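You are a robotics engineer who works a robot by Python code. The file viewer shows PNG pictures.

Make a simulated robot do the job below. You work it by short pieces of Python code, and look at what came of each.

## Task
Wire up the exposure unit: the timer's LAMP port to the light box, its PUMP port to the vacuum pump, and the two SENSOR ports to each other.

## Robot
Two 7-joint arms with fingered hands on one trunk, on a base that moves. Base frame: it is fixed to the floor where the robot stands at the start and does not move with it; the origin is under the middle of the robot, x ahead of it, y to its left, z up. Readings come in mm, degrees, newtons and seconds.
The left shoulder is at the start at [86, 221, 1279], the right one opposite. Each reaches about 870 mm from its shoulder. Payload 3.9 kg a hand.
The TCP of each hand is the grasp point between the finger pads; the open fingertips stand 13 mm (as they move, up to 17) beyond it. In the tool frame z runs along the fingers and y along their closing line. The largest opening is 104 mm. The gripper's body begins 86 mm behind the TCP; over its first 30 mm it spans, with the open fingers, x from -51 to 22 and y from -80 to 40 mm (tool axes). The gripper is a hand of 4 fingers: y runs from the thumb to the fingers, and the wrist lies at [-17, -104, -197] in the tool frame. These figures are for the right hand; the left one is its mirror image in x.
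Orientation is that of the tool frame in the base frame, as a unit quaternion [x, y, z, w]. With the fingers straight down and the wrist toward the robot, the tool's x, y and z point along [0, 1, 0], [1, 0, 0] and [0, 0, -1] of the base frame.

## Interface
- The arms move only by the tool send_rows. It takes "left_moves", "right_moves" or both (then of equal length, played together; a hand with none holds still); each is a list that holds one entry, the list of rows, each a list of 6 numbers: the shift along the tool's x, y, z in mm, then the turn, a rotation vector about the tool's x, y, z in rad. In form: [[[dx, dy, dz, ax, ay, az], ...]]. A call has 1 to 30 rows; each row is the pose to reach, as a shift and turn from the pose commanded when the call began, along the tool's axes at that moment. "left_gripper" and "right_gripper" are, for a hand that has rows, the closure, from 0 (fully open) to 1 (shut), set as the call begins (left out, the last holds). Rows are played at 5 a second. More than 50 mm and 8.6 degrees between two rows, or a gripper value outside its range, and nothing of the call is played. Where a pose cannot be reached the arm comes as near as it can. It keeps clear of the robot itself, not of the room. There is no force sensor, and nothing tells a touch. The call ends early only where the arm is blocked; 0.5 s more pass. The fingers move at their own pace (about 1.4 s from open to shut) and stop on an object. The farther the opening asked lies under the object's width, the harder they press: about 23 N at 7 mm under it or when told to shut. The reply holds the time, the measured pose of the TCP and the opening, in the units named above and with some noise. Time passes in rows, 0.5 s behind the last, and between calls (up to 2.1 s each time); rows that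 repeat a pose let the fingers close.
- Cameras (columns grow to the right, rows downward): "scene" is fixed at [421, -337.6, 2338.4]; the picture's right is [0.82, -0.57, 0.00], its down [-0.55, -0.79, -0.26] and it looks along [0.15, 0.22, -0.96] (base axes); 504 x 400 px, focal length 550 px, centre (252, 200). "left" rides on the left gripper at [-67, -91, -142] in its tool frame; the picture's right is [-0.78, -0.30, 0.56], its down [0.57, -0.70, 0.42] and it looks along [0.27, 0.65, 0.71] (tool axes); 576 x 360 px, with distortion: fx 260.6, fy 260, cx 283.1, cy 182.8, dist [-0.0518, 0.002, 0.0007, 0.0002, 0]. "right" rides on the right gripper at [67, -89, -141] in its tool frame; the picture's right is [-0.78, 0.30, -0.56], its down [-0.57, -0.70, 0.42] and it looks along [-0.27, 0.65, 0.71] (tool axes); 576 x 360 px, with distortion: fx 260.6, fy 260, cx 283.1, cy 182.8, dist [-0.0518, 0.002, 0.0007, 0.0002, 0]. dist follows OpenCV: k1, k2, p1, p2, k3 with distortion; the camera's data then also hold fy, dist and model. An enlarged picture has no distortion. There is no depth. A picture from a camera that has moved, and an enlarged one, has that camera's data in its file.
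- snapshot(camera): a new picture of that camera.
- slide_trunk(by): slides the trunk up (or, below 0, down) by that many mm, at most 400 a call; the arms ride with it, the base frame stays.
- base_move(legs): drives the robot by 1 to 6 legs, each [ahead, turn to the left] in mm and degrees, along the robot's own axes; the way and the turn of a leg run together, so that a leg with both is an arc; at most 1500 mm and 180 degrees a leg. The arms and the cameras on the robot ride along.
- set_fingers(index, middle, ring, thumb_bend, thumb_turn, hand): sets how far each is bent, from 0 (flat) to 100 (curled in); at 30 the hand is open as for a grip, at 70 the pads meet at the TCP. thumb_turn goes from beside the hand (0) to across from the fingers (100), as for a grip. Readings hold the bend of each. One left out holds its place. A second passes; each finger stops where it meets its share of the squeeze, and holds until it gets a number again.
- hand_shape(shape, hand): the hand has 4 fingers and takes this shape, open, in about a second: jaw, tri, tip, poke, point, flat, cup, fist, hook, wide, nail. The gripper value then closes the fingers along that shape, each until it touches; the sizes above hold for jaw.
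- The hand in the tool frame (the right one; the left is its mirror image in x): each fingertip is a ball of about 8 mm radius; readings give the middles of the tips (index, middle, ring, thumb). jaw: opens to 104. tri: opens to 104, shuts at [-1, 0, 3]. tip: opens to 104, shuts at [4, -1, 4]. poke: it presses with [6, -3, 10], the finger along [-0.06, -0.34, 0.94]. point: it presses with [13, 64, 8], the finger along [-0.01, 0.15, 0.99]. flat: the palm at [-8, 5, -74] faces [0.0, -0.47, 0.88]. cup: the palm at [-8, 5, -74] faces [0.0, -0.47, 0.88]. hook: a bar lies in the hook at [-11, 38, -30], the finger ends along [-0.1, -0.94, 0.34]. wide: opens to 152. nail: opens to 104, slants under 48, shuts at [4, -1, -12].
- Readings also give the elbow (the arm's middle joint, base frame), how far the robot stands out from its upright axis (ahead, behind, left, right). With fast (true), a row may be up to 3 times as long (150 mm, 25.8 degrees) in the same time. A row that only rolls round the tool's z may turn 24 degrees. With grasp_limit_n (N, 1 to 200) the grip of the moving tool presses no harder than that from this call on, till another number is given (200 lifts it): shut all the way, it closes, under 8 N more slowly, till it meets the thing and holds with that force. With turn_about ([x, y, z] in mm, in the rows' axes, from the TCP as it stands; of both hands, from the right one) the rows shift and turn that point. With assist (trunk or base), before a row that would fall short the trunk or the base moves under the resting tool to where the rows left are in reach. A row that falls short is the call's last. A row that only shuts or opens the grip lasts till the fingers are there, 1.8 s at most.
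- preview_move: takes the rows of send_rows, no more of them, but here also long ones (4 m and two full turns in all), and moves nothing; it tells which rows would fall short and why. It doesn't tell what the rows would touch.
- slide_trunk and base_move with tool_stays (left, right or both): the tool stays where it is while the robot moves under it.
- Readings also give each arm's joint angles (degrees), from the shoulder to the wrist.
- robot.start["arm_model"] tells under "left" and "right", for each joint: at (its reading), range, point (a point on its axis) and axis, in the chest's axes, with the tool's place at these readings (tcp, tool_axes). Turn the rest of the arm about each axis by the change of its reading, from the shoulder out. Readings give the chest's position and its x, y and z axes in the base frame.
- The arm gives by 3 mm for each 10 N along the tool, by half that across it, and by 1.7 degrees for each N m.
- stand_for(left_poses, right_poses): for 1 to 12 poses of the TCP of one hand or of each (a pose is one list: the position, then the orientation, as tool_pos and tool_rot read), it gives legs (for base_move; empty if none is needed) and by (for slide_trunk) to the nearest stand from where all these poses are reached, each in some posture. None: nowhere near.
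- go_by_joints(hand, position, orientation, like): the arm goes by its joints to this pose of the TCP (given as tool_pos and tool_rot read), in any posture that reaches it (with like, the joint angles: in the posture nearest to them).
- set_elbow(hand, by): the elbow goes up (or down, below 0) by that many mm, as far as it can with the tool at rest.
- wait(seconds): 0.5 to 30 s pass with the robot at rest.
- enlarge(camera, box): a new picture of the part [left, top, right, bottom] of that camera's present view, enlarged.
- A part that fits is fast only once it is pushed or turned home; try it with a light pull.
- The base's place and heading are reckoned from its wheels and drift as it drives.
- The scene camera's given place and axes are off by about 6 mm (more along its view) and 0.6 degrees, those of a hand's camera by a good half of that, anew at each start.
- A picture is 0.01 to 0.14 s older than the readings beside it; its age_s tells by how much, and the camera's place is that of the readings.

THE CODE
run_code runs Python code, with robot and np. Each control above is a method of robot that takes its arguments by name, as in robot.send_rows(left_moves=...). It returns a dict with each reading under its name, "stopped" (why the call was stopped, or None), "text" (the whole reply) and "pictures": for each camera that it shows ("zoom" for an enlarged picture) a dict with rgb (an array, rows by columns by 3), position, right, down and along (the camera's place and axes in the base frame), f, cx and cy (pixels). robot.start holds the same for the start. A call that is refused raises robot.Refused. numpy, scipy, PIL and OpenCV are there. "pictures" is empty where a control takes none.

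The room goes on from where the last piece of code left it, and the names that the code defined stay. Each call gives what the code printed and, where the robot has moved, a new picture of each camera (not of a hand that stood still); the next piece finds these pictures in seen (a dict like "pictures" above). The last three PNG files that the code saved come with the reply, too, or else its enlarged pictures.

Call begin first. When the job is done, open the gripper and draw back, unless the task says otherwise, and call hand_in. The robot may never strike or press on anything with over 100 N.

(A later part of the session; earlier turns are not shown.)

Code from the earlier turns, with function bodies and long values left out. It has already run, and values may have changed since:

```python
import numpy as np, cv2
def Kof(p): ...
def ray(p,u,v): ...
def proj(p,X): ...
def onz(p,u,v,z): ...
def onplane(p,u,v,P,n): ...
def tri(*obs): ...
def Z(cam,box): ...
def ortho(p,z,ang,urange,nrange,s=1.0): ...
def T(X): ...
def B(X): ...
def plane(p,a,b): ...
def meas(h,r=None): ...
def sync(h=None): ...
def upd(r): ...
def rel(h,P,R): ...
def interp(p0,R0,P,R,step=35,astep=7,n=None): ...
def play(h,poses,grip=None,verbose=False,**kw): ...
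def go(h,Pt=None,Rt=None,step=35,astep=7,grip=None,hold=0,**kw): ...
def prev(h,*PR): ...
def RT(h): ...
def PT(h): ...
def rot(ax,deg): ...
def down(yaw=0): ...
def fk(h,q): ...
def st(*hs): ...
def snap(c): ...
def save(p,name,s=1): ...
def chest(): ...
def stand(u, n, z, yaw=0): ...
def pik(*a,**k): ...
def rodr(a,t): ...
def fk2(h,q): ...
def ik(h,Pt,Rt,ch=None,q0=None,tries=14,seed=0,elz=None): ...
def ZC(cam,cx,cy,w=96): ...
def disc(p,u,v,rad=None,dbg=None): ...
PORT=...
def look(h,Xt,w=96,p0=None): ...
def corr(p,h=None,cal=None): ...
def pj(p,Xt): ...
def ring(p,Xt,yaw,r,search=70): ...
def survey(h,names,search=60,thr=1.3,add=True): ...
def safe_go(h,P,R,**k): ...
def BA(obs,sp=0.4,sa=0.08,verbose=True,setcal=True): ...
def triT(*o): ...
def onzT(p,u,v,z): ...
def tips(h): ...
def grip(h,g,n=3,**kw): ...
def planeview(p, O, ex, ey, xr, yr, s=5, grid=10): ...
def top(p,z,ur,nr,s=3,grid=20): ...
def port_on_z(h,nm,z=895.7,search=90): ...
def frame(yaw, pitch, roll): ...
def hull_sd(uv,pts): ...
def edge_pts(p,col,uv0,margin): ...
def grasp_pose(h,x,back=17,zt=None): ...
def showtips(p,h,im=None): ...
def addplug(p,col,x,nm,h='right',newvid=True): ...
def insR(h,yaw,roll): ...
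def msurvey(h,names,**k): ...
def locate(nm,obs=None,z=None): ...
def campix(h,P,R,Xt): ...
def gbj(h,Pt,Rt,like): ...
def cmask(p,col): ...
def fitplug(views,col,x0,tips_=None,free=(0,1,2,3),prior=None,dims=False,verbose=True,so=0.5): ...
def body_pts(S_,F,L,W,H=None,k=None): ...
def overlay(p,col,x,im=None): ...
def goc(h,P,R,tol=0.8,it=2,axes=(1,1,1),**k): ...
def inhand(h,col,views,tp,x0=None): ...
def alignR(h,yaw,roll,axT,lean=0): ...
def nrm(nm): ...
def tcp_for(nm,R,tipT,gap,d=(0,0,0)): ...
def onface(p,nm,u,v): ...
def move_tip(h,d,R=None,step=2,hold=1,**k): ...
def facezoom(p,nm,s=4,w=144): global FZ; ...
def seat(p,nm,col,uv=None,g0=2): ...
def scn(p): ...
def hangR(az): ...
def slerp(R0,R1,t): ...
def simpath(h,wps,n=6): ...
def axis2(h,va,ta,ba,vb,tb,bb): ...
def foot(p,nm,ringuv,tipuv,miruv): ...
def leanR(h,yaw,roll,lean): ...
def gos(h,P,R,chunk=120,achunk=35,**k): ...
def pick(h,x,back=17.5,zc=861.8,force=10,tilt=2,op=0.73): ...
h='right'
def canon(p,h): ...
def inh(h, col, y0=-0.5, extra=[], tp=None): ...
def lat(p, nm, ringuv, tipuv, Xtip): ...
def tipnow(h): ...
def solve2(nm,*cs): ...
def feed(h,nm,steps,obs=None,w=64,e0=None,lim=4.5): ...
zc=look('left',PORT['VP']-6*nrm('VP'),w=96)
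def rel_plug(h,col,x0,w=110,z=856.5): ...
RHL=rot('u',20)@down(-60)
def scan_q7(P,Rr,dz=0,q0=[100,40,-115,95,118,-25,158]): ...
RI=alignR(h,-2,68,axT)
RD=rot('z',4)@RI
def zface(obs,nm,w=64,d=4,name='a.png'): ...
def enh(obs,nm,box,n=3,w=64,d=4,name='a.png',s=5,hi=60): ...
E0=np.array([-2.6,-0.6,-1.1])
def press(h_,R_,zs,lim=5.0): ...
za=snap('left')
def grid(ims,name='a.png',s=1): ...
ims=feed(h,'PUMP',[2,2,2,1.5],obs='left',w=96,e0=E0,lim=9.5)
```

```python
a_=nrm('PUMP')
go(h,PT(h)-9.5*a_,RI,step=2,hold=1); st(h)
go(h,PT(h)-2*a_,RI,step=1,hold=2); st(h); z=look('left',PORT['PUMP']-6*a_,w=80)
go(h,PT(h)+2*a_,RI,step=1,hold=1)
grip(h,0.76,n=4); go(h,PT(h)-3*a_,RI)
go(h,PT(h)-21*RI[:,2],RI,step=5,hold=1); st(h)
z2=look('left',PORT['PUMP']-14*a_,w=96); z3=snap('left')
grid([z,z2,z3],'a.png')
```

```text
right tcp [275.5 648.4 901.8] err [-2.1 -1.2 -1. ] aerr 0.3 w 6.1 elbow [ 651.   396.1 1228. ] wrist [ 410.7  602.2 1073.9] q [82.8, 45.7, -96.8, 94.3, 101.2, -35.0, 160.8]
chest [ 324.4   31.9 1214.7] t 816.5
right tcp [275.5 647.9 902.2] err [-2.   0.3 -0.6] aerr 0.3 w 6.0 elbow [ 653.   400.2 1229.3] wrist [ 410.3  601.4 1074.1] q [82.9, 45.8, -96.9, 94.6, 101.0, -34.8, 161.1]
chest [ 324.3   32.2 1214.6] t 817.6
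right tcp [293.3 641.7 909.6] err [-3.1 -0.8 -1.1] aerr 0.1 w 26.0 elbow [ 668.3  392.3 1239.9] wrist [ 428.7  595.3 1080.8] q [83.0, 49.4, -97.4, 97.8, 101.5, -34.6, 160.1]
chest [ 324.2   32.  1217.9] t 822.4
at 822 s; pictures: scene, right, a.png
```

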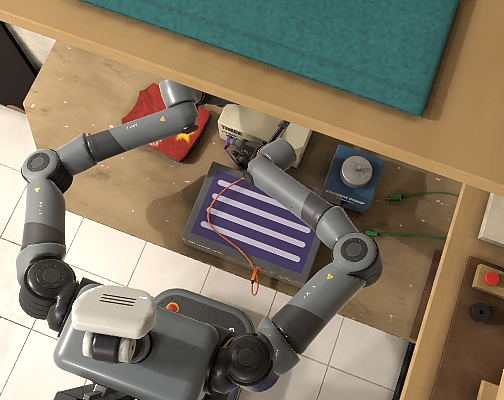

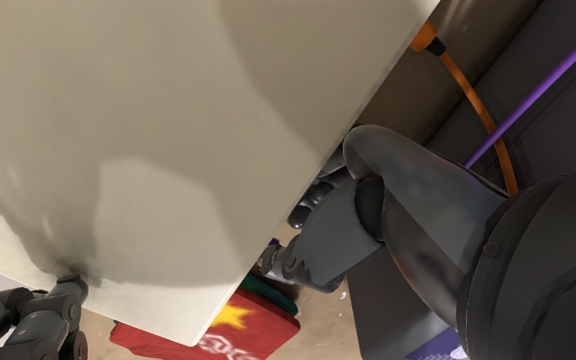

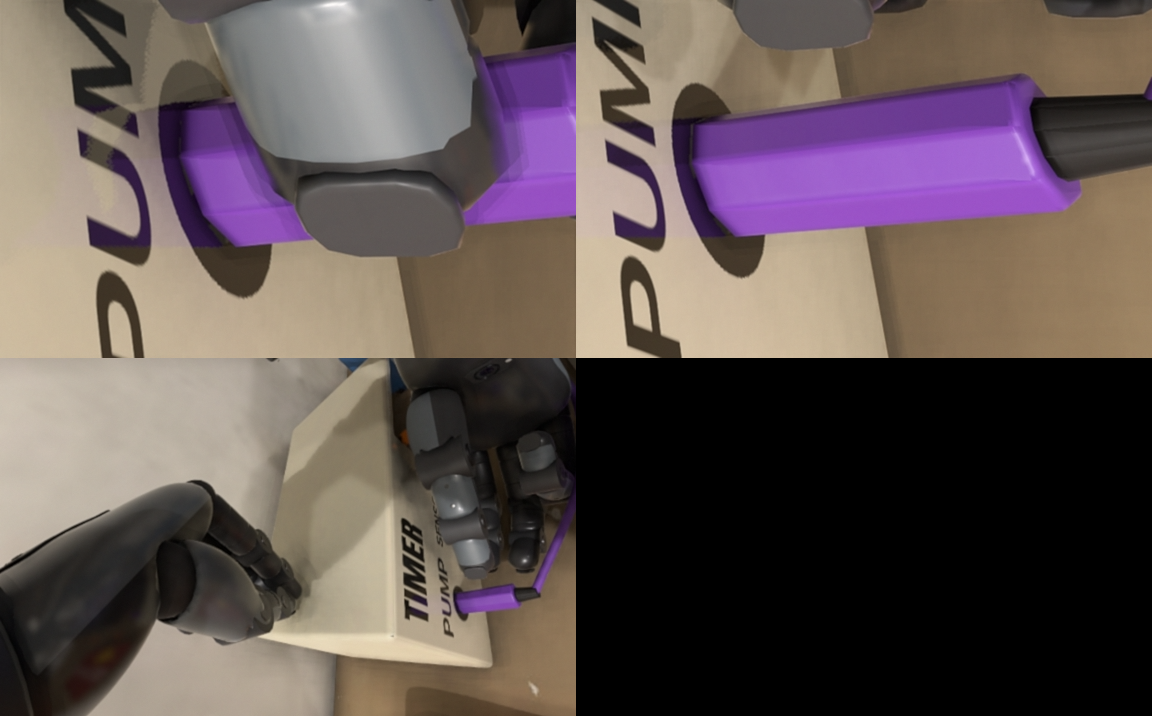

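```python
go(h,PT(h)+[0,-2,25],RD,step=5,astep=2,hold=1); st(h); a=snap('left')
go(h,PT(h)+[0,-2,35],RD,step=6,hold=1); st(h); b=snap('left')
go(h,PT(h)+[5,-8,50],rot('z',6)@RD,step=8,hold=1); st(h); c=snap('left')
go('left',PT('left')+[0,0,14],RHL,step=4); go('left',PT('left')+[-10,-10,45],RHL,step=15)
gos('left',[110,640,1050],down(-38),grip=0.73)
grid([a,b,c,snap('left')],'a.png')
```

```text
right tcp [292.3 639.4 935.2] err [-4.1 -1.2 -0.5] aerr 0.3 w 26.0 elbow [ 673.5  393.3 1244.8] wrist [ 431.8  603.2 1105.1] q [83.2, 50.9, -93.4, 97.6, 106.3, -39.6, 152.8]
chest [ 324.2   32.  1217.9] t 824.0
right tcp [295.  636.9 968.1] err [-1.5 -1.6 -2.6] aerr 0.2 w 26.0 elbow [ 679.7  382.9 1261.3] wrist [ 432.7  600.6 1139.7] q [85.6, 53.7, -91.5, 100.5, 107.5, -42.4, 154.3]
chest [ 324.3   32.  1217.9] t 825.6
right tcp [ 299.7  630.2 1020.1] err [-1.8 -0.3 -0.6] aerr 0.2 w 25.8 elbow [ 689.4  375.8 1279.2] wrist [ 441.3  608.2 1190.9] q [88.3, 56.8, -86.7, 100.5, 115.2, -50.8, 145.5]
chest [ 324.7   32.1 1216.9] t 827.4
left tcp [ 109.8  641.4 1049.1] err [-0.2  1.4 -0.9] aerr 0.2 w 27.9 elbow [-145.8  267.8 1197.2] wrist [  32.   568.9 1244.8] q [50.5, 70.6, -42.0, 109.7, 80.5, -61.2, 7.8]
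chest [ 325.2   33.4 1220.7] t 832.7
at 833 s; pictures: scene, right, left, a.png
```

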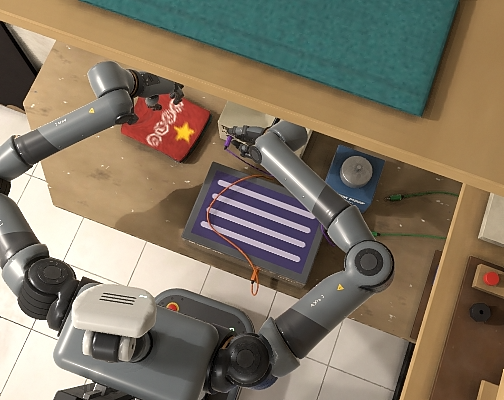

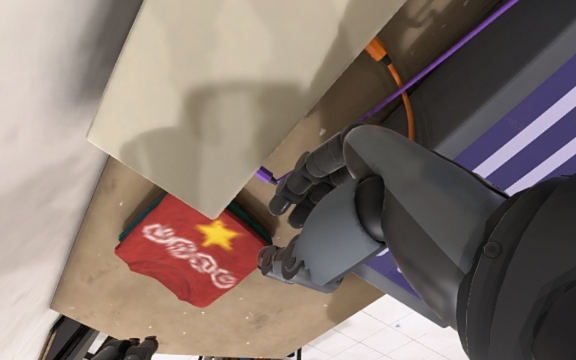

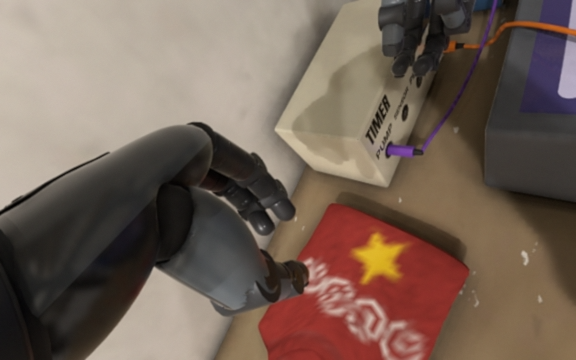

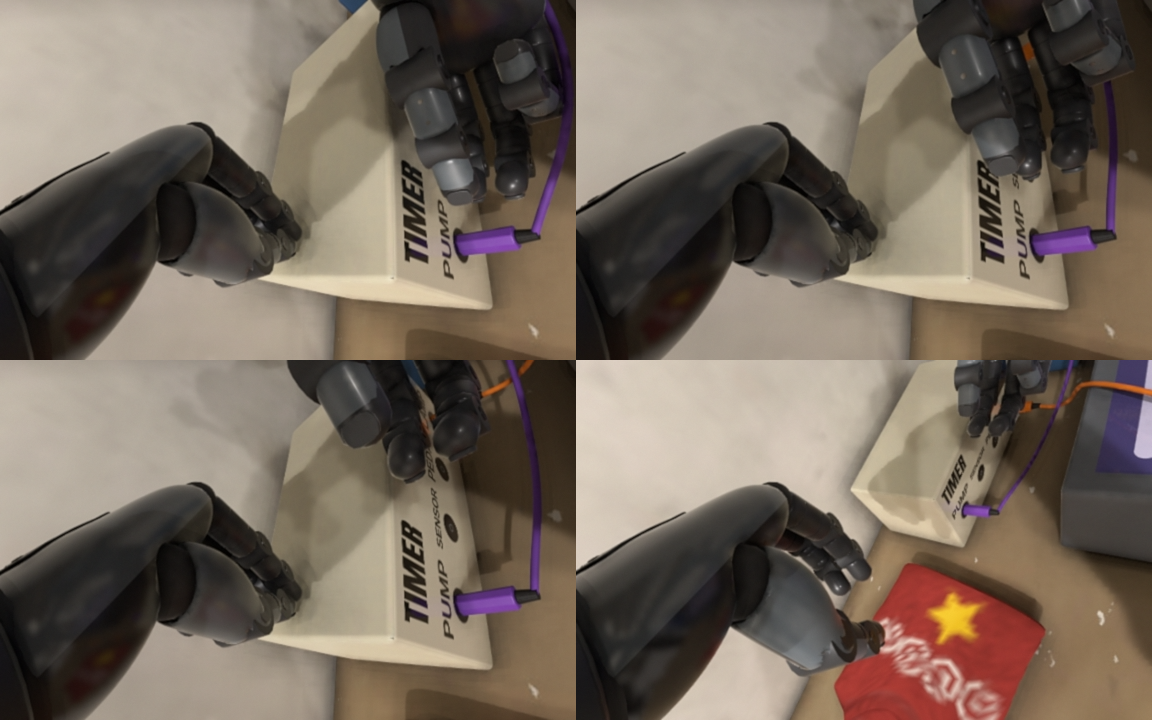

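```python
upd(robot.set_elbow(hand='right',by=-70.0))
gos(h,[420,560,1060],rot('z',10)@insR('right',0,60),step=25,chunk=70)
gos(h,[600,520,1060],insR('right',5,50),step=25,chunk=70)
gos(h,[720,520,1030],insR('right',5,45),step=25,chunk=70)
gos(h,[770,520,1020],down(0),step=25,astep=6)
pr=snap('right'); save(ZC('scene',320,205,260),'a.png',2)
```

```text
elbow [ 754.7  327.4 1246.4]
right tcp [ 418.1  561.5 1058.6] err [-1.9  1.5 -1.4] aerr 0.4 w 25.8 elbow [ 767.1  303.6 1194.9] wrist [ 535.4  564.2 1248.6] q [53.9, 68.1, -41.6, 115.4, 102.7, -84.8, 137.5]
chest [ 324.1   34.5 1220.6] t 838.5
elbow [ 819.4  226.7 1242.8]
right tcp [ 596.9  519.7 1057.5] err [-3.1 -0.3 -2.5] aerr 0.1 w 25.8 elbow [ 827.6  192.2 1223.1] wrist [ 681.3  509.7 1264.9] q [22.3, 86.8, -11.8, 120.2, 103.9, -91.8, 125.3]
chest [ 324.5   33.3 1223.3] t 843.0
elbow [ 831.8  169.5 1241.3]
right tcp [ 718.4  518.9 1032.7] err [-1.6 -1.1  2.7] aerr 0.2 w 25.8 elbow [ 831.4  159.  1186.8] wrist [ 784.2  505.6 1244.8] q [6.0, 81.7, 3.6, 109.7, 93.1, -98.9, 108.9]
chest [ 324.6   33.2 1223.3] t 846.3
right tcp [ 770.1  519.3 1020.4] err [ 0.1 -0.7  0.4] aerr 0.4 w 25.8 elbow [ 822.6   71.1 1148.4] wrist [ 785.6  413.8 1217.3] q [-23.4, 72.0, 24.8, 124.9, 64.3, -65.4, 23.0]
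chest [ 324.8   33.1 1223.3] t 851.3
at 851 s; pictures: scene, right, a.png
```

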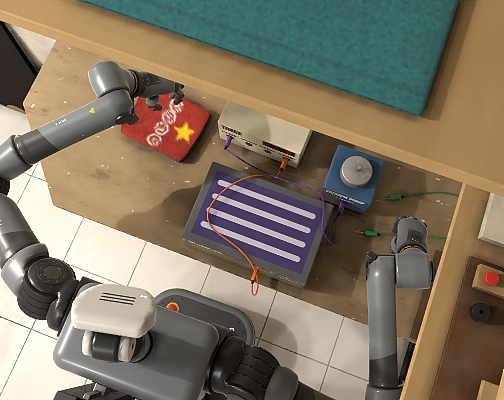

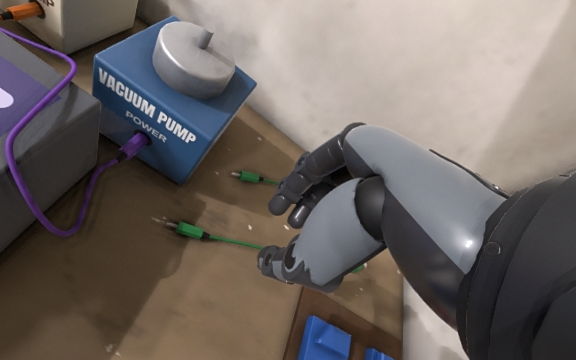

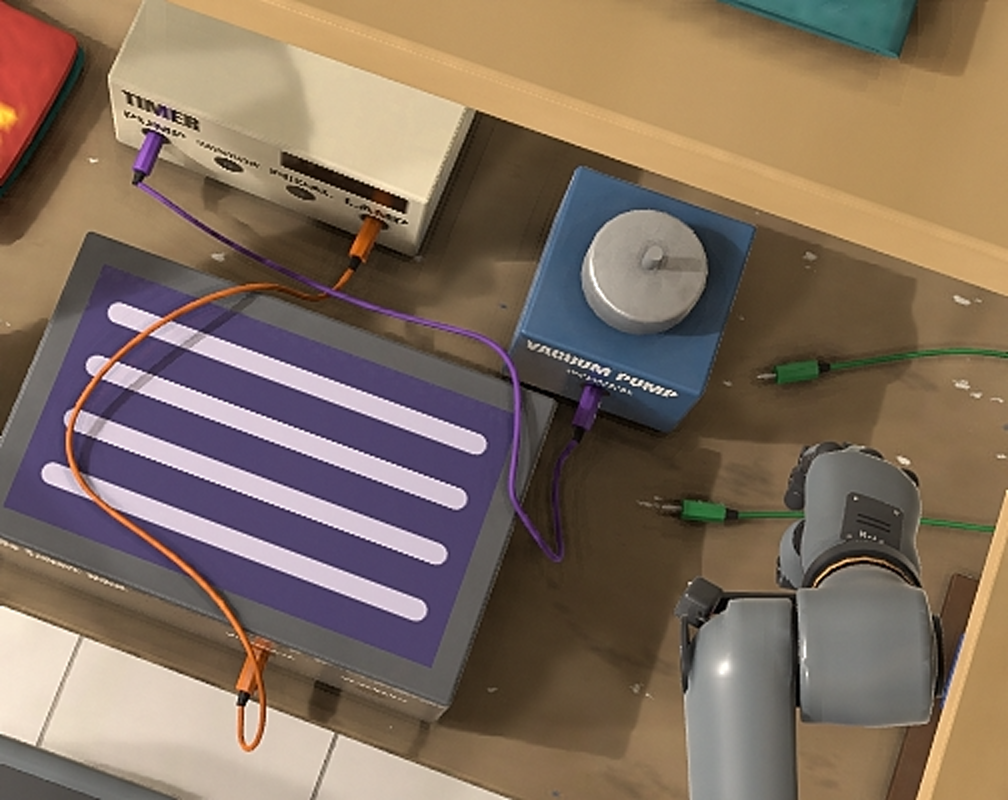

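```python
def scan_el(h_,P,Rr,dz,q0,els=(1280,1230,1180,1130,1080)):
    c,C=chest(); ch=(c+[0,0,dz],C); out=[]; q=np.array(q0,float)
    for elz in els:
        s=ik(h_,P,Rr,ch=ch,q0=q,tries=1,elz=elz)
        if s: q=s[0][1]; out.append('m%d e%s q%s'%(s[0][0],np.round(s[0][2]).astype(int).tolist(),np.round(q).astype(int).tolist()))
    return out
for dz in (100,180,250):
    for roll in (50,68):
        Rr=leanR('right',0.3,roll,7); print(dz,roll); print('\n'.join(scan_el(h,[555,325,901],Rr,dz,[-20,70,0,130,60,-50,130],els=(1230,1150))))
    print(dz,'regrip'); print('\n'.join(scan_el(h,[597,430,975],leanR('right',0.3,18,6.5),dz,[30,80,-40,133,67,-100,152],els=(1230,1150))))
for dz in (0,100):
    print(dz,'pump top'); print('\n'.join(scan_el(h,[686,615,972],leanR('right',0.3,18,6.5),dz,[30,80,-40,110,67,-100,130],els=(1230,1150))))
```

```text
100 50
m2 e[779, -21, 1202] q[-40, 58, -13, 142, 41, -67, 131]
m3 e[703, -58, 1138] q[-41, 36, -9, 141, 34, -81, 117]
100 68
m9 e[793, -16, 1226] q[-43, 63, -6, 134, 71, -53, 113]
m10 e[718, -57, 1151] q[-42, 39, 0, 134, 63, -73, 106]
100 regrip
m3 e[811, 149, 1211] q[2, 70, -34, 141, 39, -101, 152]
m5 e[778, 122, 1149] q[-4, 56, -26, 139, 29, -109, 141]
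180 50
m16 e[715, -39, 1214] q[-37, 40, -18, 127, 32, -67, 118]
m18 e[614, -58, 1171] q[-38, 17, -9, 126, 23, -79, 100]
180 68
m23 e[748, -22, 1235] q[-36, 47, -13, 120, 64, -57, 104]
m24 e[647, -47, 1176] q[-36, 22, -1, 119, 52, -76, 92]
180 regrip
m14 e[749, 99, 1196] q[-8, 48, -32, 127, 16, -100, 137]
m13 e[574, 53, 1119] q[-16, 7, -14, 120, -17, -102, 101]
250 50
m31 e[639, -39, 1238] q[-34, 22, -14, 112, 25, -67, 103]
m31 e[578, -39, 1222] q[-34, 8, -7, 111, 20, -72, 92]
250 68
m35 e[680, -19, 1247] q[-31, 30, -10, 105, 57, -62, 91]
m34 e[600, -20, 1216] q[-30, 11, 2, 104, 46, -76, 80]
250 regrip
m23 e[615, 49, 1197] q[-17, 16, -19, 111, -10, -92, 112]
m25 e[560, 45, 1190] q[-18, 4, -13, 109, -19, -90, 103]
0 pump top
m28 e[799, 262, 1240] q[57, 82, -65, 109, 71, -87, 136]
m18 e[797, 257, 1182] q[40, 74, -43, 107, 62, -97, 132]
100 pump top
m26 e[785, 256, 1235] q[33, 67, -47, 101, 52, -88, 132]
m17 e[756, 243, 1170] q[24, 53, -29, 98, 39, -98, 123]
at 851 s; pictures: none, as the robot has not moved
```

```python
c_,C_=chest(); ch=(c_+[0,0,180],C_)
for P_,R_ in [((420,470,1030),down(-50)),((400,460,1020),down(-55)),((400,340,1010),down(-55)),((420,350,1010),down(-45)),((420,340,1010),down(-45)@rot([1,0,0],-15)),((380,290,950),down(-55))]:
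    print(P_,campix('left',P_,R_,[595,435,970]),campix('left',P_,R_,PORT['LBS'])[0])
    s=ik('left',P_,R_,ch=ch,q0=[50,60,-42,110,70,-61,10],tries=1,elz=1250); print('   ',[(round(x[0]),np.round(x[1]).astype(int).tolist(),np.round(x[2])) for x in s])
```

```text
(420, 470, 1030) (array([394.,  83.]), array([ 394.,  361., 1172.])) [518. 152.]
    [(30, [48, 33, -79, 114, 25, -58, 47], array([  -8.,  325., 1245.]))]
(400, 460, 1020) (array([367.,  66.]), array([ 365.,  353., 1162.])) [485. 121.]
    [(28, [45, 37, -79, 116, 27, -54, 40], array([ -29.,  312., 1244.]))]
(400, 340, 1010) (array([271.,  92.]), array([ 365.,  233., 1152.])) [358. 137.]
    [(15, [42, 39, -93, 129, 8, -61, 57], array([ -42.,  294., 1234.]))]
(420, 350, 1010) (array([297.,  87.]), array([ 404.,  239., 1152.])) [385. 150.]
    [(19, [46, 33, -96, 125, 5, -68, 70], array([ -12.,  313., 1233.]))]
(420, 340, 1010) (array([315., 119.]), array([ 380.,  205., 1123.])) [397. 177.]
    [(20, [38, 38, -100, 124, -22, -59, 79], array([ -41.,  273., 1214.]))]
(380, 290, 950) (array([216.,  59.]), array([ 345.,  183., 1092.])) [300. 102.]
    [(19, [35, 41, -101, 125, -7, -56, 62], array([ -56.,  257., 1212.]))]
at 851 s; pictures: none, as the robot has not moved
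```

```python
gos('left',[200,580,1050],down(-45))
gos(h,[740,540,980],down(12))
r=upd(robot.slide_trunk(by=180.0,tool_stays='both')); print(r['stopped']); sync('left'); sync('right'); st('left'); st('right')
gos('left',[400,470,1035],down(-52))
gos(h,[730,552,930],down(13),grip=0.73,hold=1)
a=look(h,[722,548,857],w=110)
xg=fitplug([a],'green',[712,546,856.5,103,0,0],free=(0,1,3)); save(overlay(a,'green',xg),'a.png',2)
```

```text
left tcp [ 200.3  579.4 1049.9] err [ 0.3 -0.6 -0.1] aerr 0.3 w 27.9 elbow [-134.   275.6 1187.5] wrist [ 113.7  517.7 1245. ] q [50.9, 67.9, -44.6, 123.2, 74.4, -62.7, 17.3]
chest [ 324.6   33.1 1223.3] t 852.7
right tcp [739.5 540.1 980.2] err [-0.5  0.1  0.2] aerr 0.4 w 25.8 elbow [ 825.5   97.  1149.4] wrist [ 776.3  441.  1177.8] q [-16.9, 73.8, 13.3, 121.2, 67.8, -58.8, 12.9]
chest [ 324.7   33.4 1223.3] t 853.5
None
left tcp [ 200.6  581.2 1047.1] err [0. 0. 0.] aerr 0.0 w 27.9 elbow [-119.8  259.9 1292. ] wrist [ 113.5  518.8 1244.4] q [37.8, 58.8, -57.4, 113.3, 53.7, -46.8, 15.3]
chest [ 324.3   33.6 1401.3] t 856.6
right tcp [738.8 539.5 980.4] err [0. 0. 0.] aerr 0.0 w 25.8 elbow [ 797.    97.8 1256.6] wrist [ 776.   441.2 1176.4] q [-11.2, 61.0, -10.9, 106.2, 50.4, -41.9, 9.0]
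chest [ 324.3   33.6 1401.3] t 856.6
left tcp [ 402.   469.  1035.4] err [ 2.  -1.   0.4] aerr 0.1 w 27.9 elbow [ -15.3  291.7 1210.5] wrist [ 306.4  417.8 1232.6] q [37.6, 32.9, -69.6, 116.9, 26.3, -62.0, 34.0]
chest [ 324.    33.9 1401.2] t 859.4
right tcp [731.8 552.  927.1] err [ 1.8  0.  -2.9] aerr 0.7 w 28.5 elbow [ 781.6  117.  1228.7] wrist [ 769.5  452.1 1124.2] q [-6.0, 55.5, -17.4, 97.5, 48.1, -37.5, 4.8]
chest [ 324.5   33.2 1401.3] t 860.4
green S [714.7 548.4 856.5] ypr [105.   0.   0.] dims  tip [701.4 544.9 856.5] [211] off
at 860 s; pictures: scene, right, left, a.png
```

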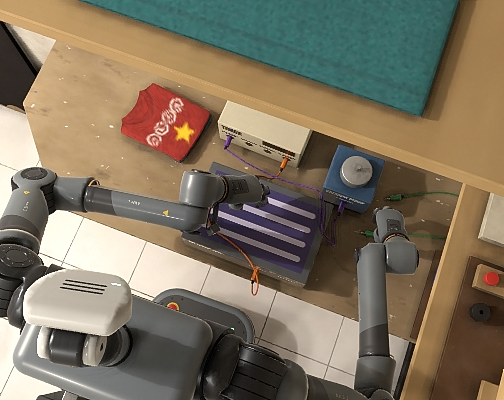

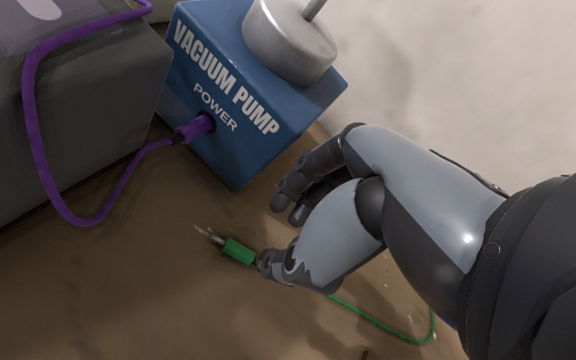

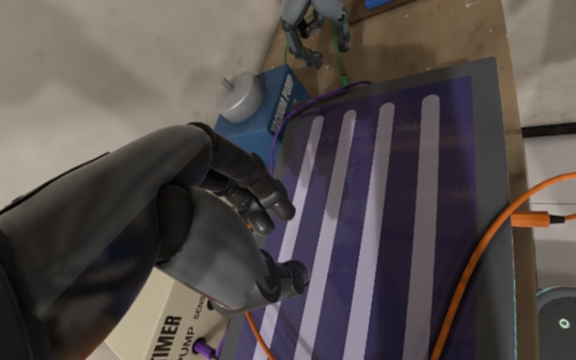

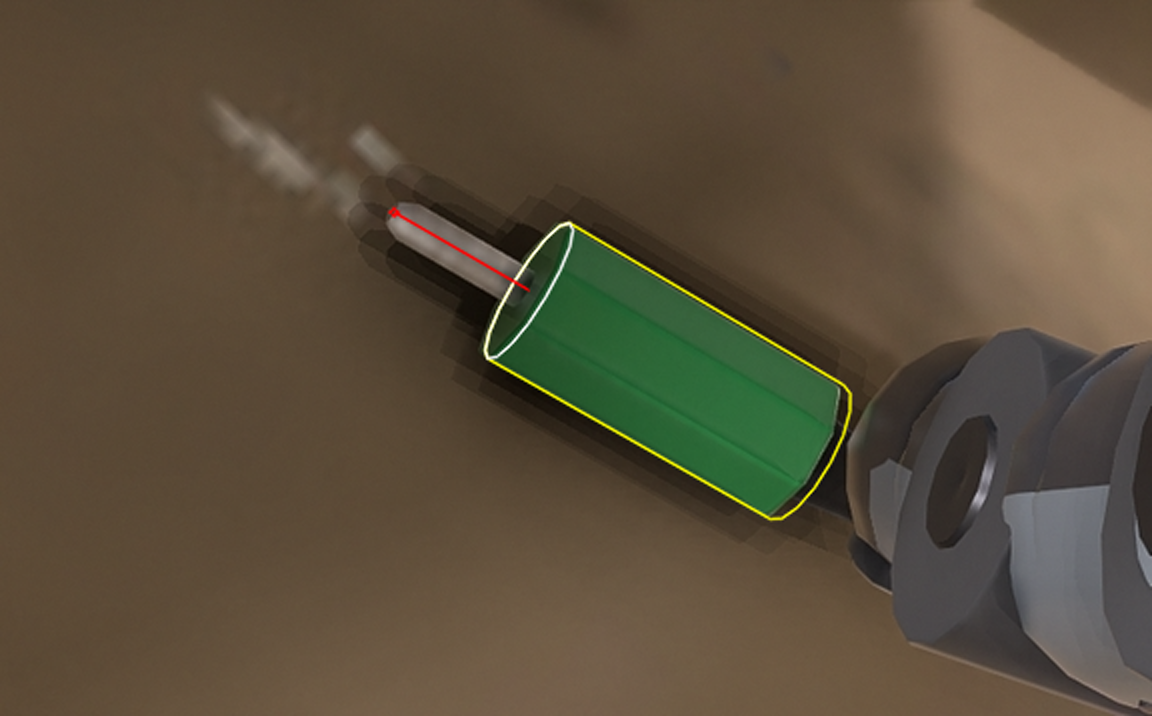

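```python
upd(robot.set_elbow(hand='right',by=-45.0))
def pick2(h,x,col,back=16.5,force=7,tilt=2,op=0.77,zc=861.3):
    P,R=grasp_pose(h,x,back=back); R=R@rot([1,0,0],tilt); P[2]=zc
    gos(h,P+[0,0,45],R,grip=op); goc(h,P+[0,0,16],R,step=10,hold=1); st(h)
    x,i0=rel_plug(h,col,x)
    P2,_=grasp_pose(h,x,back=back); P2[2]=zc; m=T(meas(h)[0]); d=P2-m; print('trim',d)
    go(h,PT(h)+d*[1,1,0],R,hold=0); go(h,PT(h)+[0,0,d[2]],R,step=3,hold=1); st(h)
    x,i1=rel_plug(h,col,x)
    grip(h,1.0,n=7,grasp_limit_n=force); st(h); tips(h)
    go(h,PT(h)+[0,0,25],R,step=6,hold=1); st(h); tips(h)
    t,a,ims=inh(h,col); grid([i0,i1]+ims,'a.png'); return t,a
tipT,axT=pick2(h,xg,'green')
```

```text
right tcp [731.9 551.7 903. ] err [ 1.3 -1.  -3.3] aerr 0.2 w 21.9 elbow [ 733.6  120.7 1179.2] wrist [ 775.1  462.3 1103.3] q [-4.4, 41.0, -7.5, 91.3, 46.7, -47.4, -11.3]
chest [ 326.4   34.2 1403. ] t 862.5
right tcp [729.9 553.3 876.2] err [ 0.7  0.  -2.1] aerr 0.2 w 21.9 elbow [ 724.4  128.5 1175.8] wrist [ 772.3  463.  1077.1] q [-2.9, 39.2, -9.4, 86.6, 46.5, -44.3, -13.2]
chest [ 326.2   33.8 1403. ] t 864.6
plug [713.9 549.6 856.5 104.5] tool shoulder [16.5  1.4 19.6] at x=0 [ 0.   1.2 19.7] axis [1.0, 0.01, -0.0]
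trim [ -0.1   0.5 -14.9]
right tcp [730.2 555.  864.4] err [1.  1.3 1. ] aerr 0.2 w 21.9 elbow [ 719.4  133.8 1173.4] wrist [ 772.2  465.2 1064.1] q [-1.6, 38.3, -10.3, 83.5, 46.9, -42.6, -14.7]
chest [ 326.    33.5 1403. ] t 866.6
plug [713.3 548.9 856.5 104.7] tool shoulder [17.9 -1.2  7.9] at x=0 [ 0.  -1.4  8. ] axis [1.0, 0.01, -0.0]
right tcp [730.3 554.3 864.1] err [1.2 0.6 0.7] aerr 0.2 w 8.0 elbow [ 720.9  135.3 1173.2] wrist [ 772.   464.8 1064. ] q [-1.7, 38.3, -10.3, 83.6, 46.8, -42.6, -14.6]
chest [ 326.    33.5 1403. ] t 868.8
tri 8.0 [67.0, 68.0, 100.0, 65.0, 100.0] [[7.7, 11.0, 3.5], [-10.7, 11.4, 3.9], [-29.6, -6.2, -63.6], [0.3, -14.0, 2.6]]
right tcp [729.  554.2 887.3] err [-0.2  0.4 -1.1] aerr 0.2 w 7.9 elbow [ 729.1  126.9 1176.8] wrist [ 772.5  464.8 1087.8] q [-3.1, 39.9, -8.9, 88.2, 46.4, -45.5, -12.2]
chest [ 326.2   33.7 1403. ] t 870.1
tri 7.9 [67.0, 67.0, 100.0, 65.0, 100.0] [[7.7, 11.0, 3.5], [-10.7, 11.4, 3.9], [-29.8, -3.9, -65.1], [0.3, -14.0, 2.6]]
shoulder [15.5 -0.5  7.7] axis [0.998, 0.031, 0.055] at x=0 [ 0.  -1.   6.9] yaw/pitch [-1.8 -3.1]
at 870 s; pictures: scene, right, a.png
```

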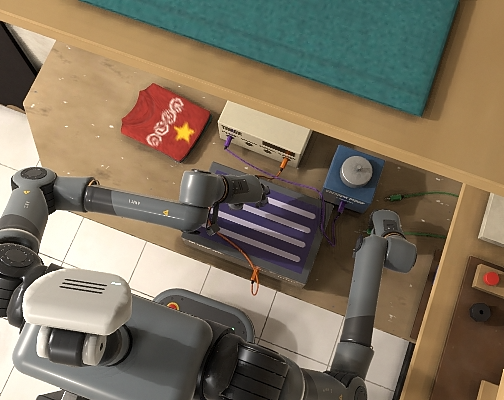

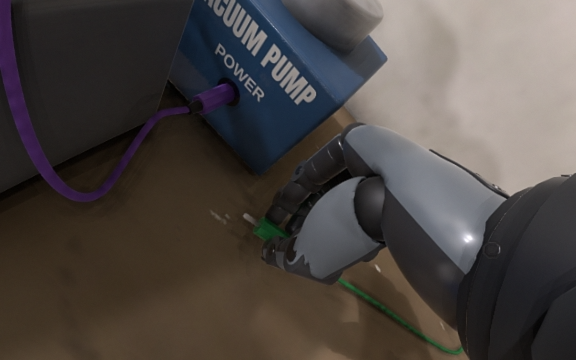

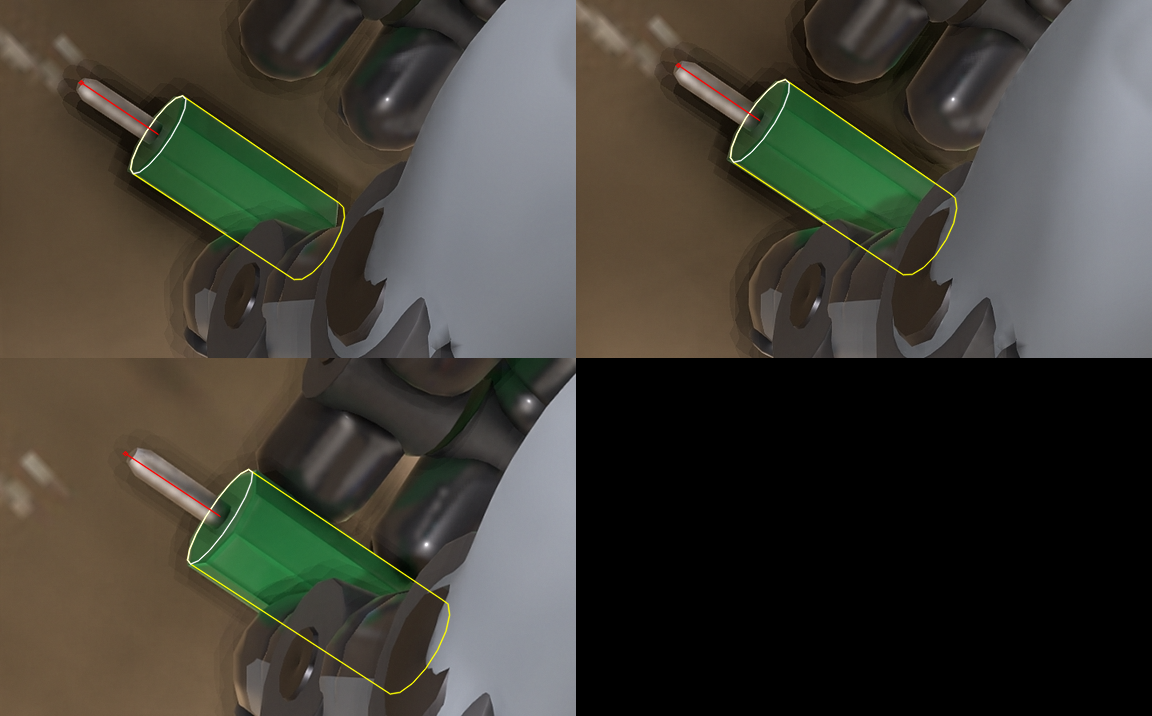

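```python
RL=leanR('right',0.3,18,6.5); RL30=leanR('right',0.3,30,6.5)
W=[([725,500,950],down(-10)),([690,450,995],slerp(down(-10),RL30,0.55)),([630,432,1005],RL30),([601,430,989],RL)]
simpath(h,W); t=prev(h,*W).split('\n')[0]; print(t)
if 'every row' in t:
    for w_ in W: gos(h,*w_,step=20,astep=6,chunk=200,achunk=70)
    tips(h)
    b=look('left',PT(h)+[0,5,-5],w=96)
    P,R=meas(h); a=look(h,T(P+R@np.array([10,0,3])),w=96)
    save(a,'a.png',2); save(b,'b.png',2)
```

```text
[725 500 950] m 33 [-19.  41.  -7. 111.  18. -51.  32.] elbow [ 735.   48. 1189.] wrist [ 723.  394. 1147.]
[690 450 995] m 19 [-22.  50.  -9. 125.  21. -77.  87.] elbow [ 765.   43. 1221.] wrist [ 679.  382. 1207.]
[ 630  432 1005] m 13 [-16.  51. -14. 131.  33. -93. 128.] elbow [ 768.   68. 1218.] wrist [ 637.  393. 1225.]
[601 430 989] m 13 [ -16.   -1.  -10.  121.  -23. -102.   93.] elbow [ 536.   58. 1117.] wrist [ 562.  391. 1205.]
every row is in reach
right tcp [726.1 501.3 950.5] err [1.1 1.3 0.5] aerr 0.5 w 6.2 elbow [ 684.1   50.  1154.9] wrist [ 724.1  393.4 1146.6] q [-18.1, 28.8, -0.1, 110.6, 16.1, -55.1, 19.7]
chest [ 325.8   33.4 1403. ] t 871.6
right tcp [691.  450.  994.2] err [ 1.   0.  -0.8] aerr 0.2 w 5.8 elbow [ 612.5   51.2 1125. ] wrist [ 680.5  381.5 1206.1] q [-16.8, 12.7, 4.3, 122.2, 2.1, -86.7, 55.2]
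chest [ 326.2   33.6 1402.7] t 873.8
right tcp [ 631.   432.9 1002.9] err [ 1.   0.9 -2.1] aerr 0.4 w 5.2 elbow [ 614.1   63.3 1122.4] wrist [ 638.4  392.7 1222.7] q [-14.9, 12.9, -2.0, 125.9, 5.4, -105.8, 97.4]
chest [ 326.1   33.7 1402.7] t 875.8
right tcp [600.  429.8 987.8] err [-1.  -0.2 -1.2] aerr 0.7 w 5.2 elbow [ 609.9   54.9 1123.7] wrist [ 562.9  388.8 1203.6] q [-15.7, 14.4, -16.1, 123.8, -10.4, -104.6, 106.1]
chest [ 326.1   33.8 1402.6] t 876.9
tri 5.2 [66.0, 67.0, 100.0, 67.0, 100.0] [[7.7, 11.1, 5.7], [-11.0, 11.0, 4.2], [-29.8, -3.9, -65.1], [0.3, -14.0, 2.6]]
at 877 s; pictures: scene, right, a.png, b.png
```

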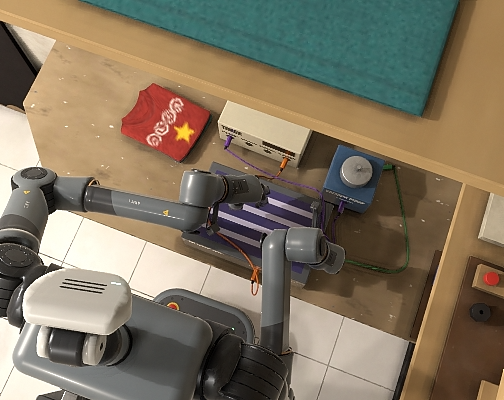

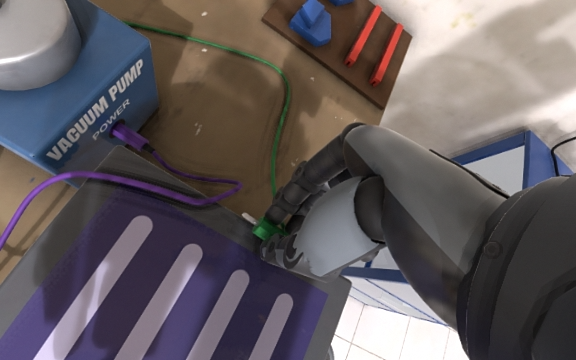

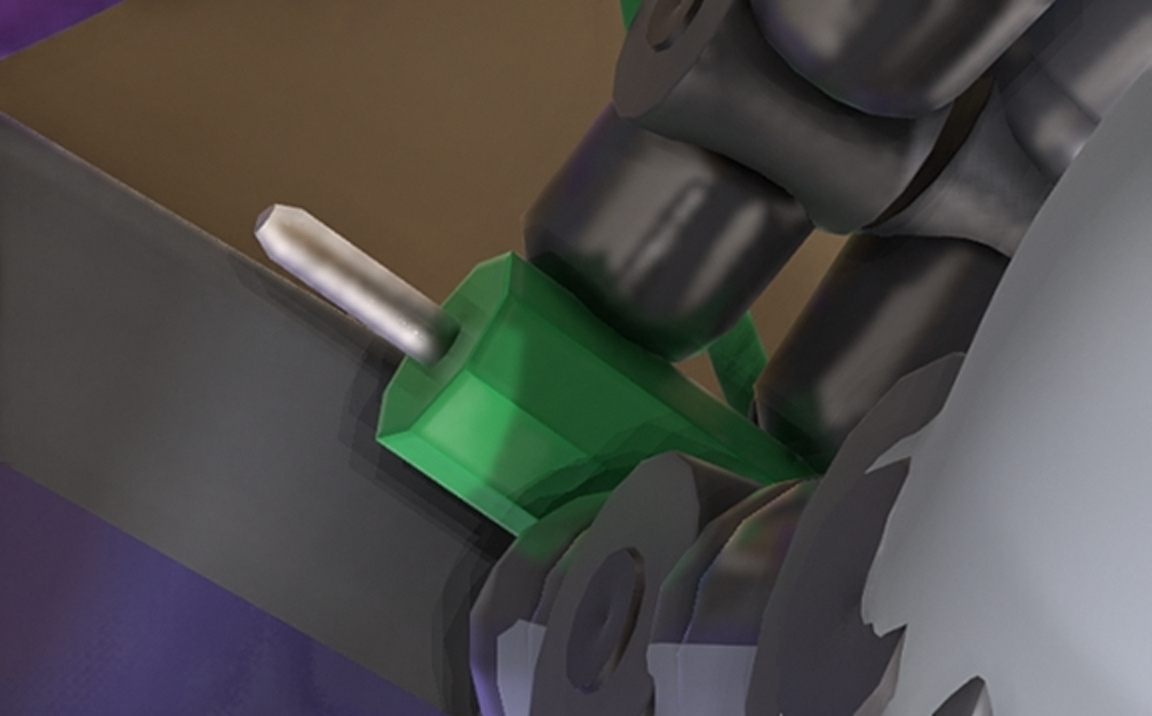

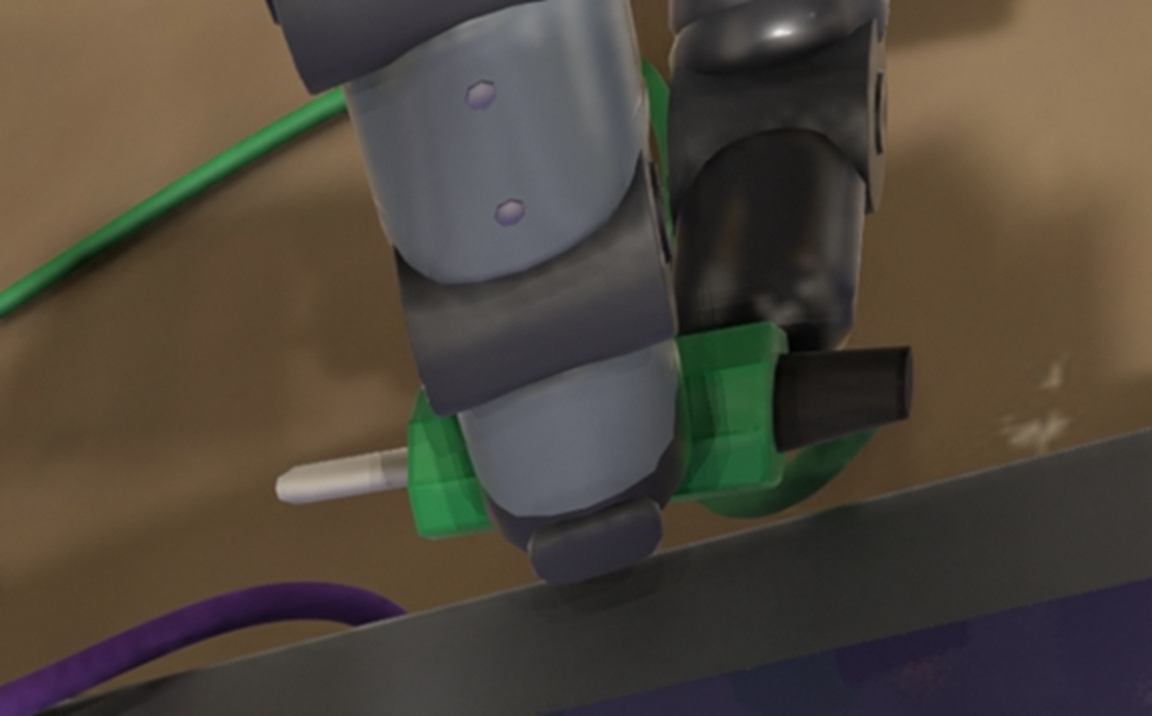

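```python
tipT,axT=axis2(h,a,(265/2,218/2),(447/2,345/2),b,(278/2,489/2),(410/2,468/2))
P,R=meas(h); ctr=T(P+R@(tipT-28.8*axT)); print('ctr',ctr,'edge',onzT(a,90/2,165/2,963),onzT(a,360/2,322/2,963))
eu=onzT(a,360/2,322/2,963)[0]
go(h,PT(h)+[eu-6-ctr[0],0,-3],RL,step=3,hold=1); st(h); e0=(T(meas(h)[0])-PT(h))[2]
for i in range(8):
    go(h,PT(h)+[0,0,-1.6],RL,hold=1); e=T(meas(h)[0])-PT(h); print(PT(h),e,T(meas(h)[0]))
    if e[2]-e0>1.8 and PT(h)[2]<982: break
b=look('left',PT(h)+[0,5,-5],w=96)
P,R=meas(h); a=look(h,T(P+R@np.array([10,0,3])),w=96); tips(h)
grid([a,b],'a.png')
```

```text
tip [596.7 460.6 983.7] [0.4 0.4] axis [0.043, 0.992, 0.116] cond 0.56 | tool tip [30.1 -1.4  8.4] axis [1.0, 0.02, -0.008]
ctr [595.4 432.1 980.4] edge [598.7 469.7 963. ] [598.9 449.1 963. ]
right tcp [599.4 430.2 986.4] err [0.9 0.2 0.4] aerr 0.5 w 5.2 elbow [ 609.4   56.6 1126.8] wrist [ 561.9  388.6 1200.9] q [-15.8, 14.3, -16.3, 123.4, -10.7, -104.2, 106.4]
chest [ 326.2   33.6 1402.6] t 877.6
[598.5 430.  984.4] [ 1.2  0.6 -0.9] [599.7 430.6 983.5]
[598.5 430.  982.8] [ 1.2 -1.  -1.6] [599.7 429.  981.2]
[598.5 430.  981.2] [ 1.8 -0.9 -0.3] [600.3 429.1 980.9]
[598.5 430.  979.6] [ 1.6 -1.   0. ] [600.1 429.  979.6]
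[598.5 430.  978. ] [ 2.8 -0.7  1.5] [601.3 429.3 979.5]
[598.5 430.  976.4] [ 1.  -0.6  2. ] [599.5 429.4 978.4]
[598.5 430.  974.8] [ 1.5 -0.1  2. ] [600.  429.9 976.8]
[598.5 430.  973.2] [ 1.7 -0.4  3.4] [600.2 429.6 976.6]
tri 5.2 [68.0, 70.0, 100.0, 67.0, 100.0] [[7.4, 10.3, 4.1], [-11.1, 8.4, 2.8], [-29.8, -3.9, -65.1], [0.1, -15.5, 3.5]]
at 882 s; pictures: scene, right, a.png
```

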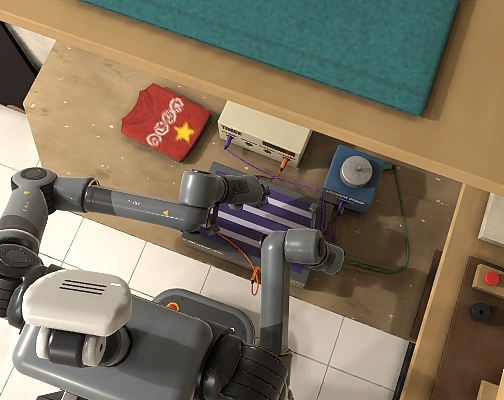

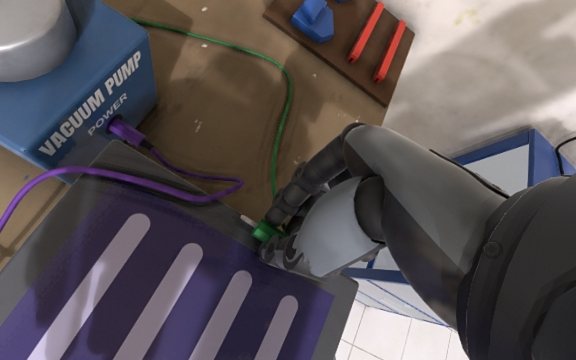

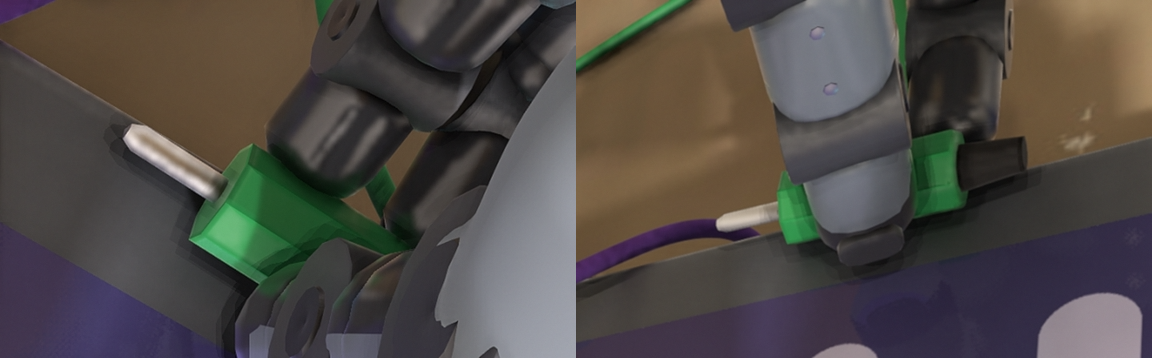

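```python
go(h,[597.6,430,976.8],RL,step=2,hold=1); st(h)
go(h,[597.4,430,976.2],RL,hold=2,grip=0.85); st(h); tips(h)
b0=look('left',PT(h)+[0,5,-5],w=96); P,R=meas(h); a0=look(h,T(P+R@np.array([10,0,3])),w=96)
go(h,[597.2,429,974.9],RL,hold=1); st(h); tips(h)
b=look('left',PT(h)+[0,5,-5],w=96); P,R=meas(h); a=look(h,T(P+R@np.array([10,0,3])),w=96)
grid([a0,b0,a,b],'a.png')
```

```text
right tcp [599.6 429.7 977.3] err [ 2.  -0.3  0.5] aerr 0.5 w 4.7 elbow [ 609.3   52.9 1121.1] wrist [ 560.3  388.4 1193.7] q [-16.0, 14.2, -16.6, 122.4, -11.1, -103.1, 106.6]
chest [ 325.7   33.  1402.1] t 882.7
right tcp [597.8 429.7 974.9] err [ 0.4 -0.3 -1.3] aerr 0.4 w 16.4 elbow [ 606.8   51.8 1124.8] wrist [ 558.5  388.9 1190.8] q [-16.2, 14.0, -16.8, 122.1, -11.1, -102.6, 106.8]
chest [ 325.1   34.  1402.1] t 883.9
tri 16.4 [64.0, 63.0, 95.0, 64.0, 100.0] [[8.0, 16.1, 4.4], [-11.0, 16.1, 4.3], [-30.0, -7.1, -53.5], [-0.1, -17.3, 2.7]]
right tcp [597.4 429.  974.1] err [ 0.2 -0.  -0.8] aerr 0.4 w 16.5 elbow [ 607.6   51.3 1124.6] wrist [ 558.4  388.  1189.9] q [-16.4, 14.0, -16.9, 122.1, -11.2, -102.4, 106.9]
chest [ 325.1   34.1 1402.2] t 884.4
tri 16.5 [64.0, 64.0, 95.0, 64.0, 100.0] [[8.0, 16.1, 4.4], [-11.0, 16.1, 4.3], [-30.0, -7.1, -53.5], [-0.1, -17.3, 2.7]]
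at 885 s; pictures: scene, right, a.png
```

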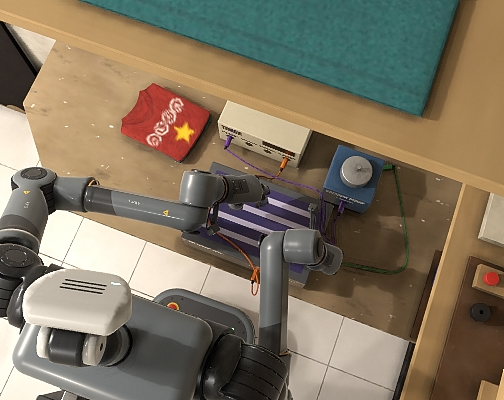

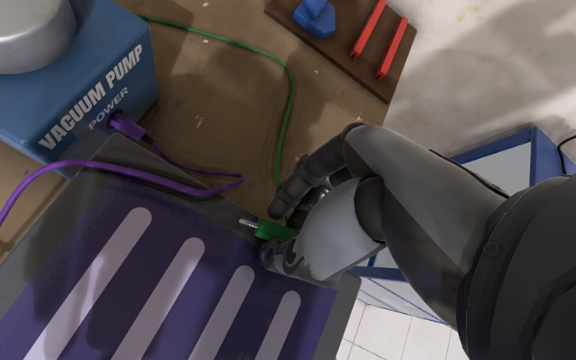

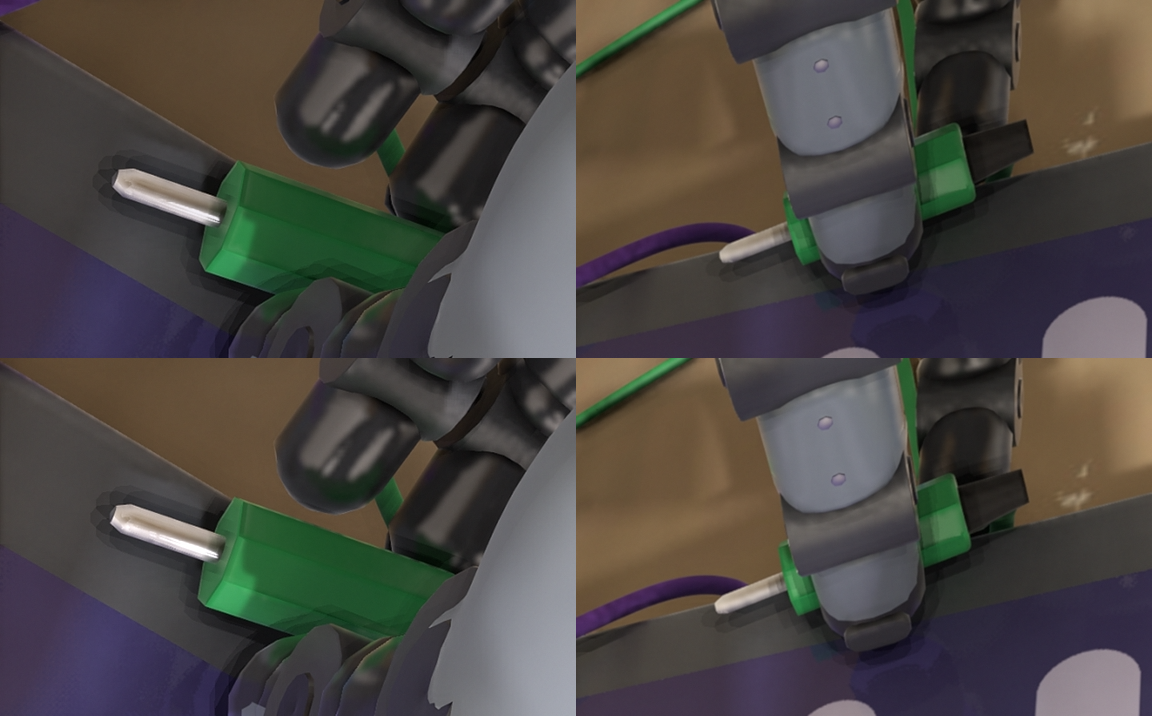

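```python
go(h,PT(h)+[0.5,-1.4,0],RL,hold=1)
grip(h,1.0,n=5,grasp_limit_n=5); st(h); tips(h)
grip(h,1.0,n=4,grasp_limit_n=14); st(h); tips(h)
go(h,PT(h)+[4,0,12],RL,step=4,hold=1)
RL45=leanR('right',0.3,45,6)
go(h,PT(h)+[10,0,3],RL45,step=4,astep=4,hold=1); st(h); tips(h)
gos('left',[455,475,1035],down(-47))
b0=look('left',PT(h)+[0,8,-3],w=96)
P,R=meas(h); a0=look(h,T(P+R@np.array([10,0,3])),w=96)
save(a0,'a.png',2); save(b0,'b.png',2)
```

```text
right tcp [598.2 426.3 973.4] err [ 0.5 -1.3 -1.5] aerr 0.6 w 7.9 elbow [ 606.9   49.6 1122.5] wrist [ 559.7  386.4 1189.8] q [-16.7, 14.1, -16.8, 122.3, -11.2, -102.3, 106.8]
chest [ 325.4   33.9 1402.2] t 886.8
tri 7.9 [67.0, 65.0, 100.0, 67.0, 100.0] [[7.5, 12.2, 3.9], [-11.3, 13.2, 4.5], [-30.3, -6.5, -60.4], [0.1, -13.9, 2.5]]
right tcp [598.2 426.3 973.3] err [ 0.5 -1.3 -1.6] aerr 0.6 w 8.6 elbow [ 606.9   49.6 1122.5] wrist [ 559.7  386.5 1189.8] q [-16.7, 14.1, -16.8, 122.3, -11.2, -102.3, 106.8]
chest [ 325.4   34.  1402.2] t 887.7
tri 8.6 [67.0, 66.0, 100.0, 67.0, 100.0] [[7.5, 12.2, 3.9], [-11.3, 13.2, 4.5], [-29.9, -4.8, -64.3], [0.1, -11.3, 2.9]]
right tcp [614.  427.6 987.9] err [ 2.3 -0.  -2. ] aerr 0.5 w 8.5 elbow [ 611.5   50.8 1128.7] wrist [ 675.6  389.5 1198.8] q [-16.2, 12.8, 4.1, 124.2, 22.6, -103.2, 96.7]
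chest [ 325.4   34.1 1402.4] t 890.7
tri 8.5 [66.0, 66.0, 100.0, 67.0, 100.0] [[7.5, 12.2, 3.9], [-10.7, 12.3, 4.8], [-29.9, -4.8, -64.3], [0.1, -11.3, 2.9]]
left tcp [ 454.   473.5 1036.3] err [-1.  -1.5  1.3] aerr 0.2 w 27.9 elbow [  34.7  307.6 1196.5] wrist [ 367.   415.7 1234.5] q [40.5, 21.9, -71.8, 108.3, 20.9, -66.0, 41.5]
chest [ 324.5   34.5 1403.8] t 891.7
at 892 s; pictures: scene, right, left, a.png, b.png
```

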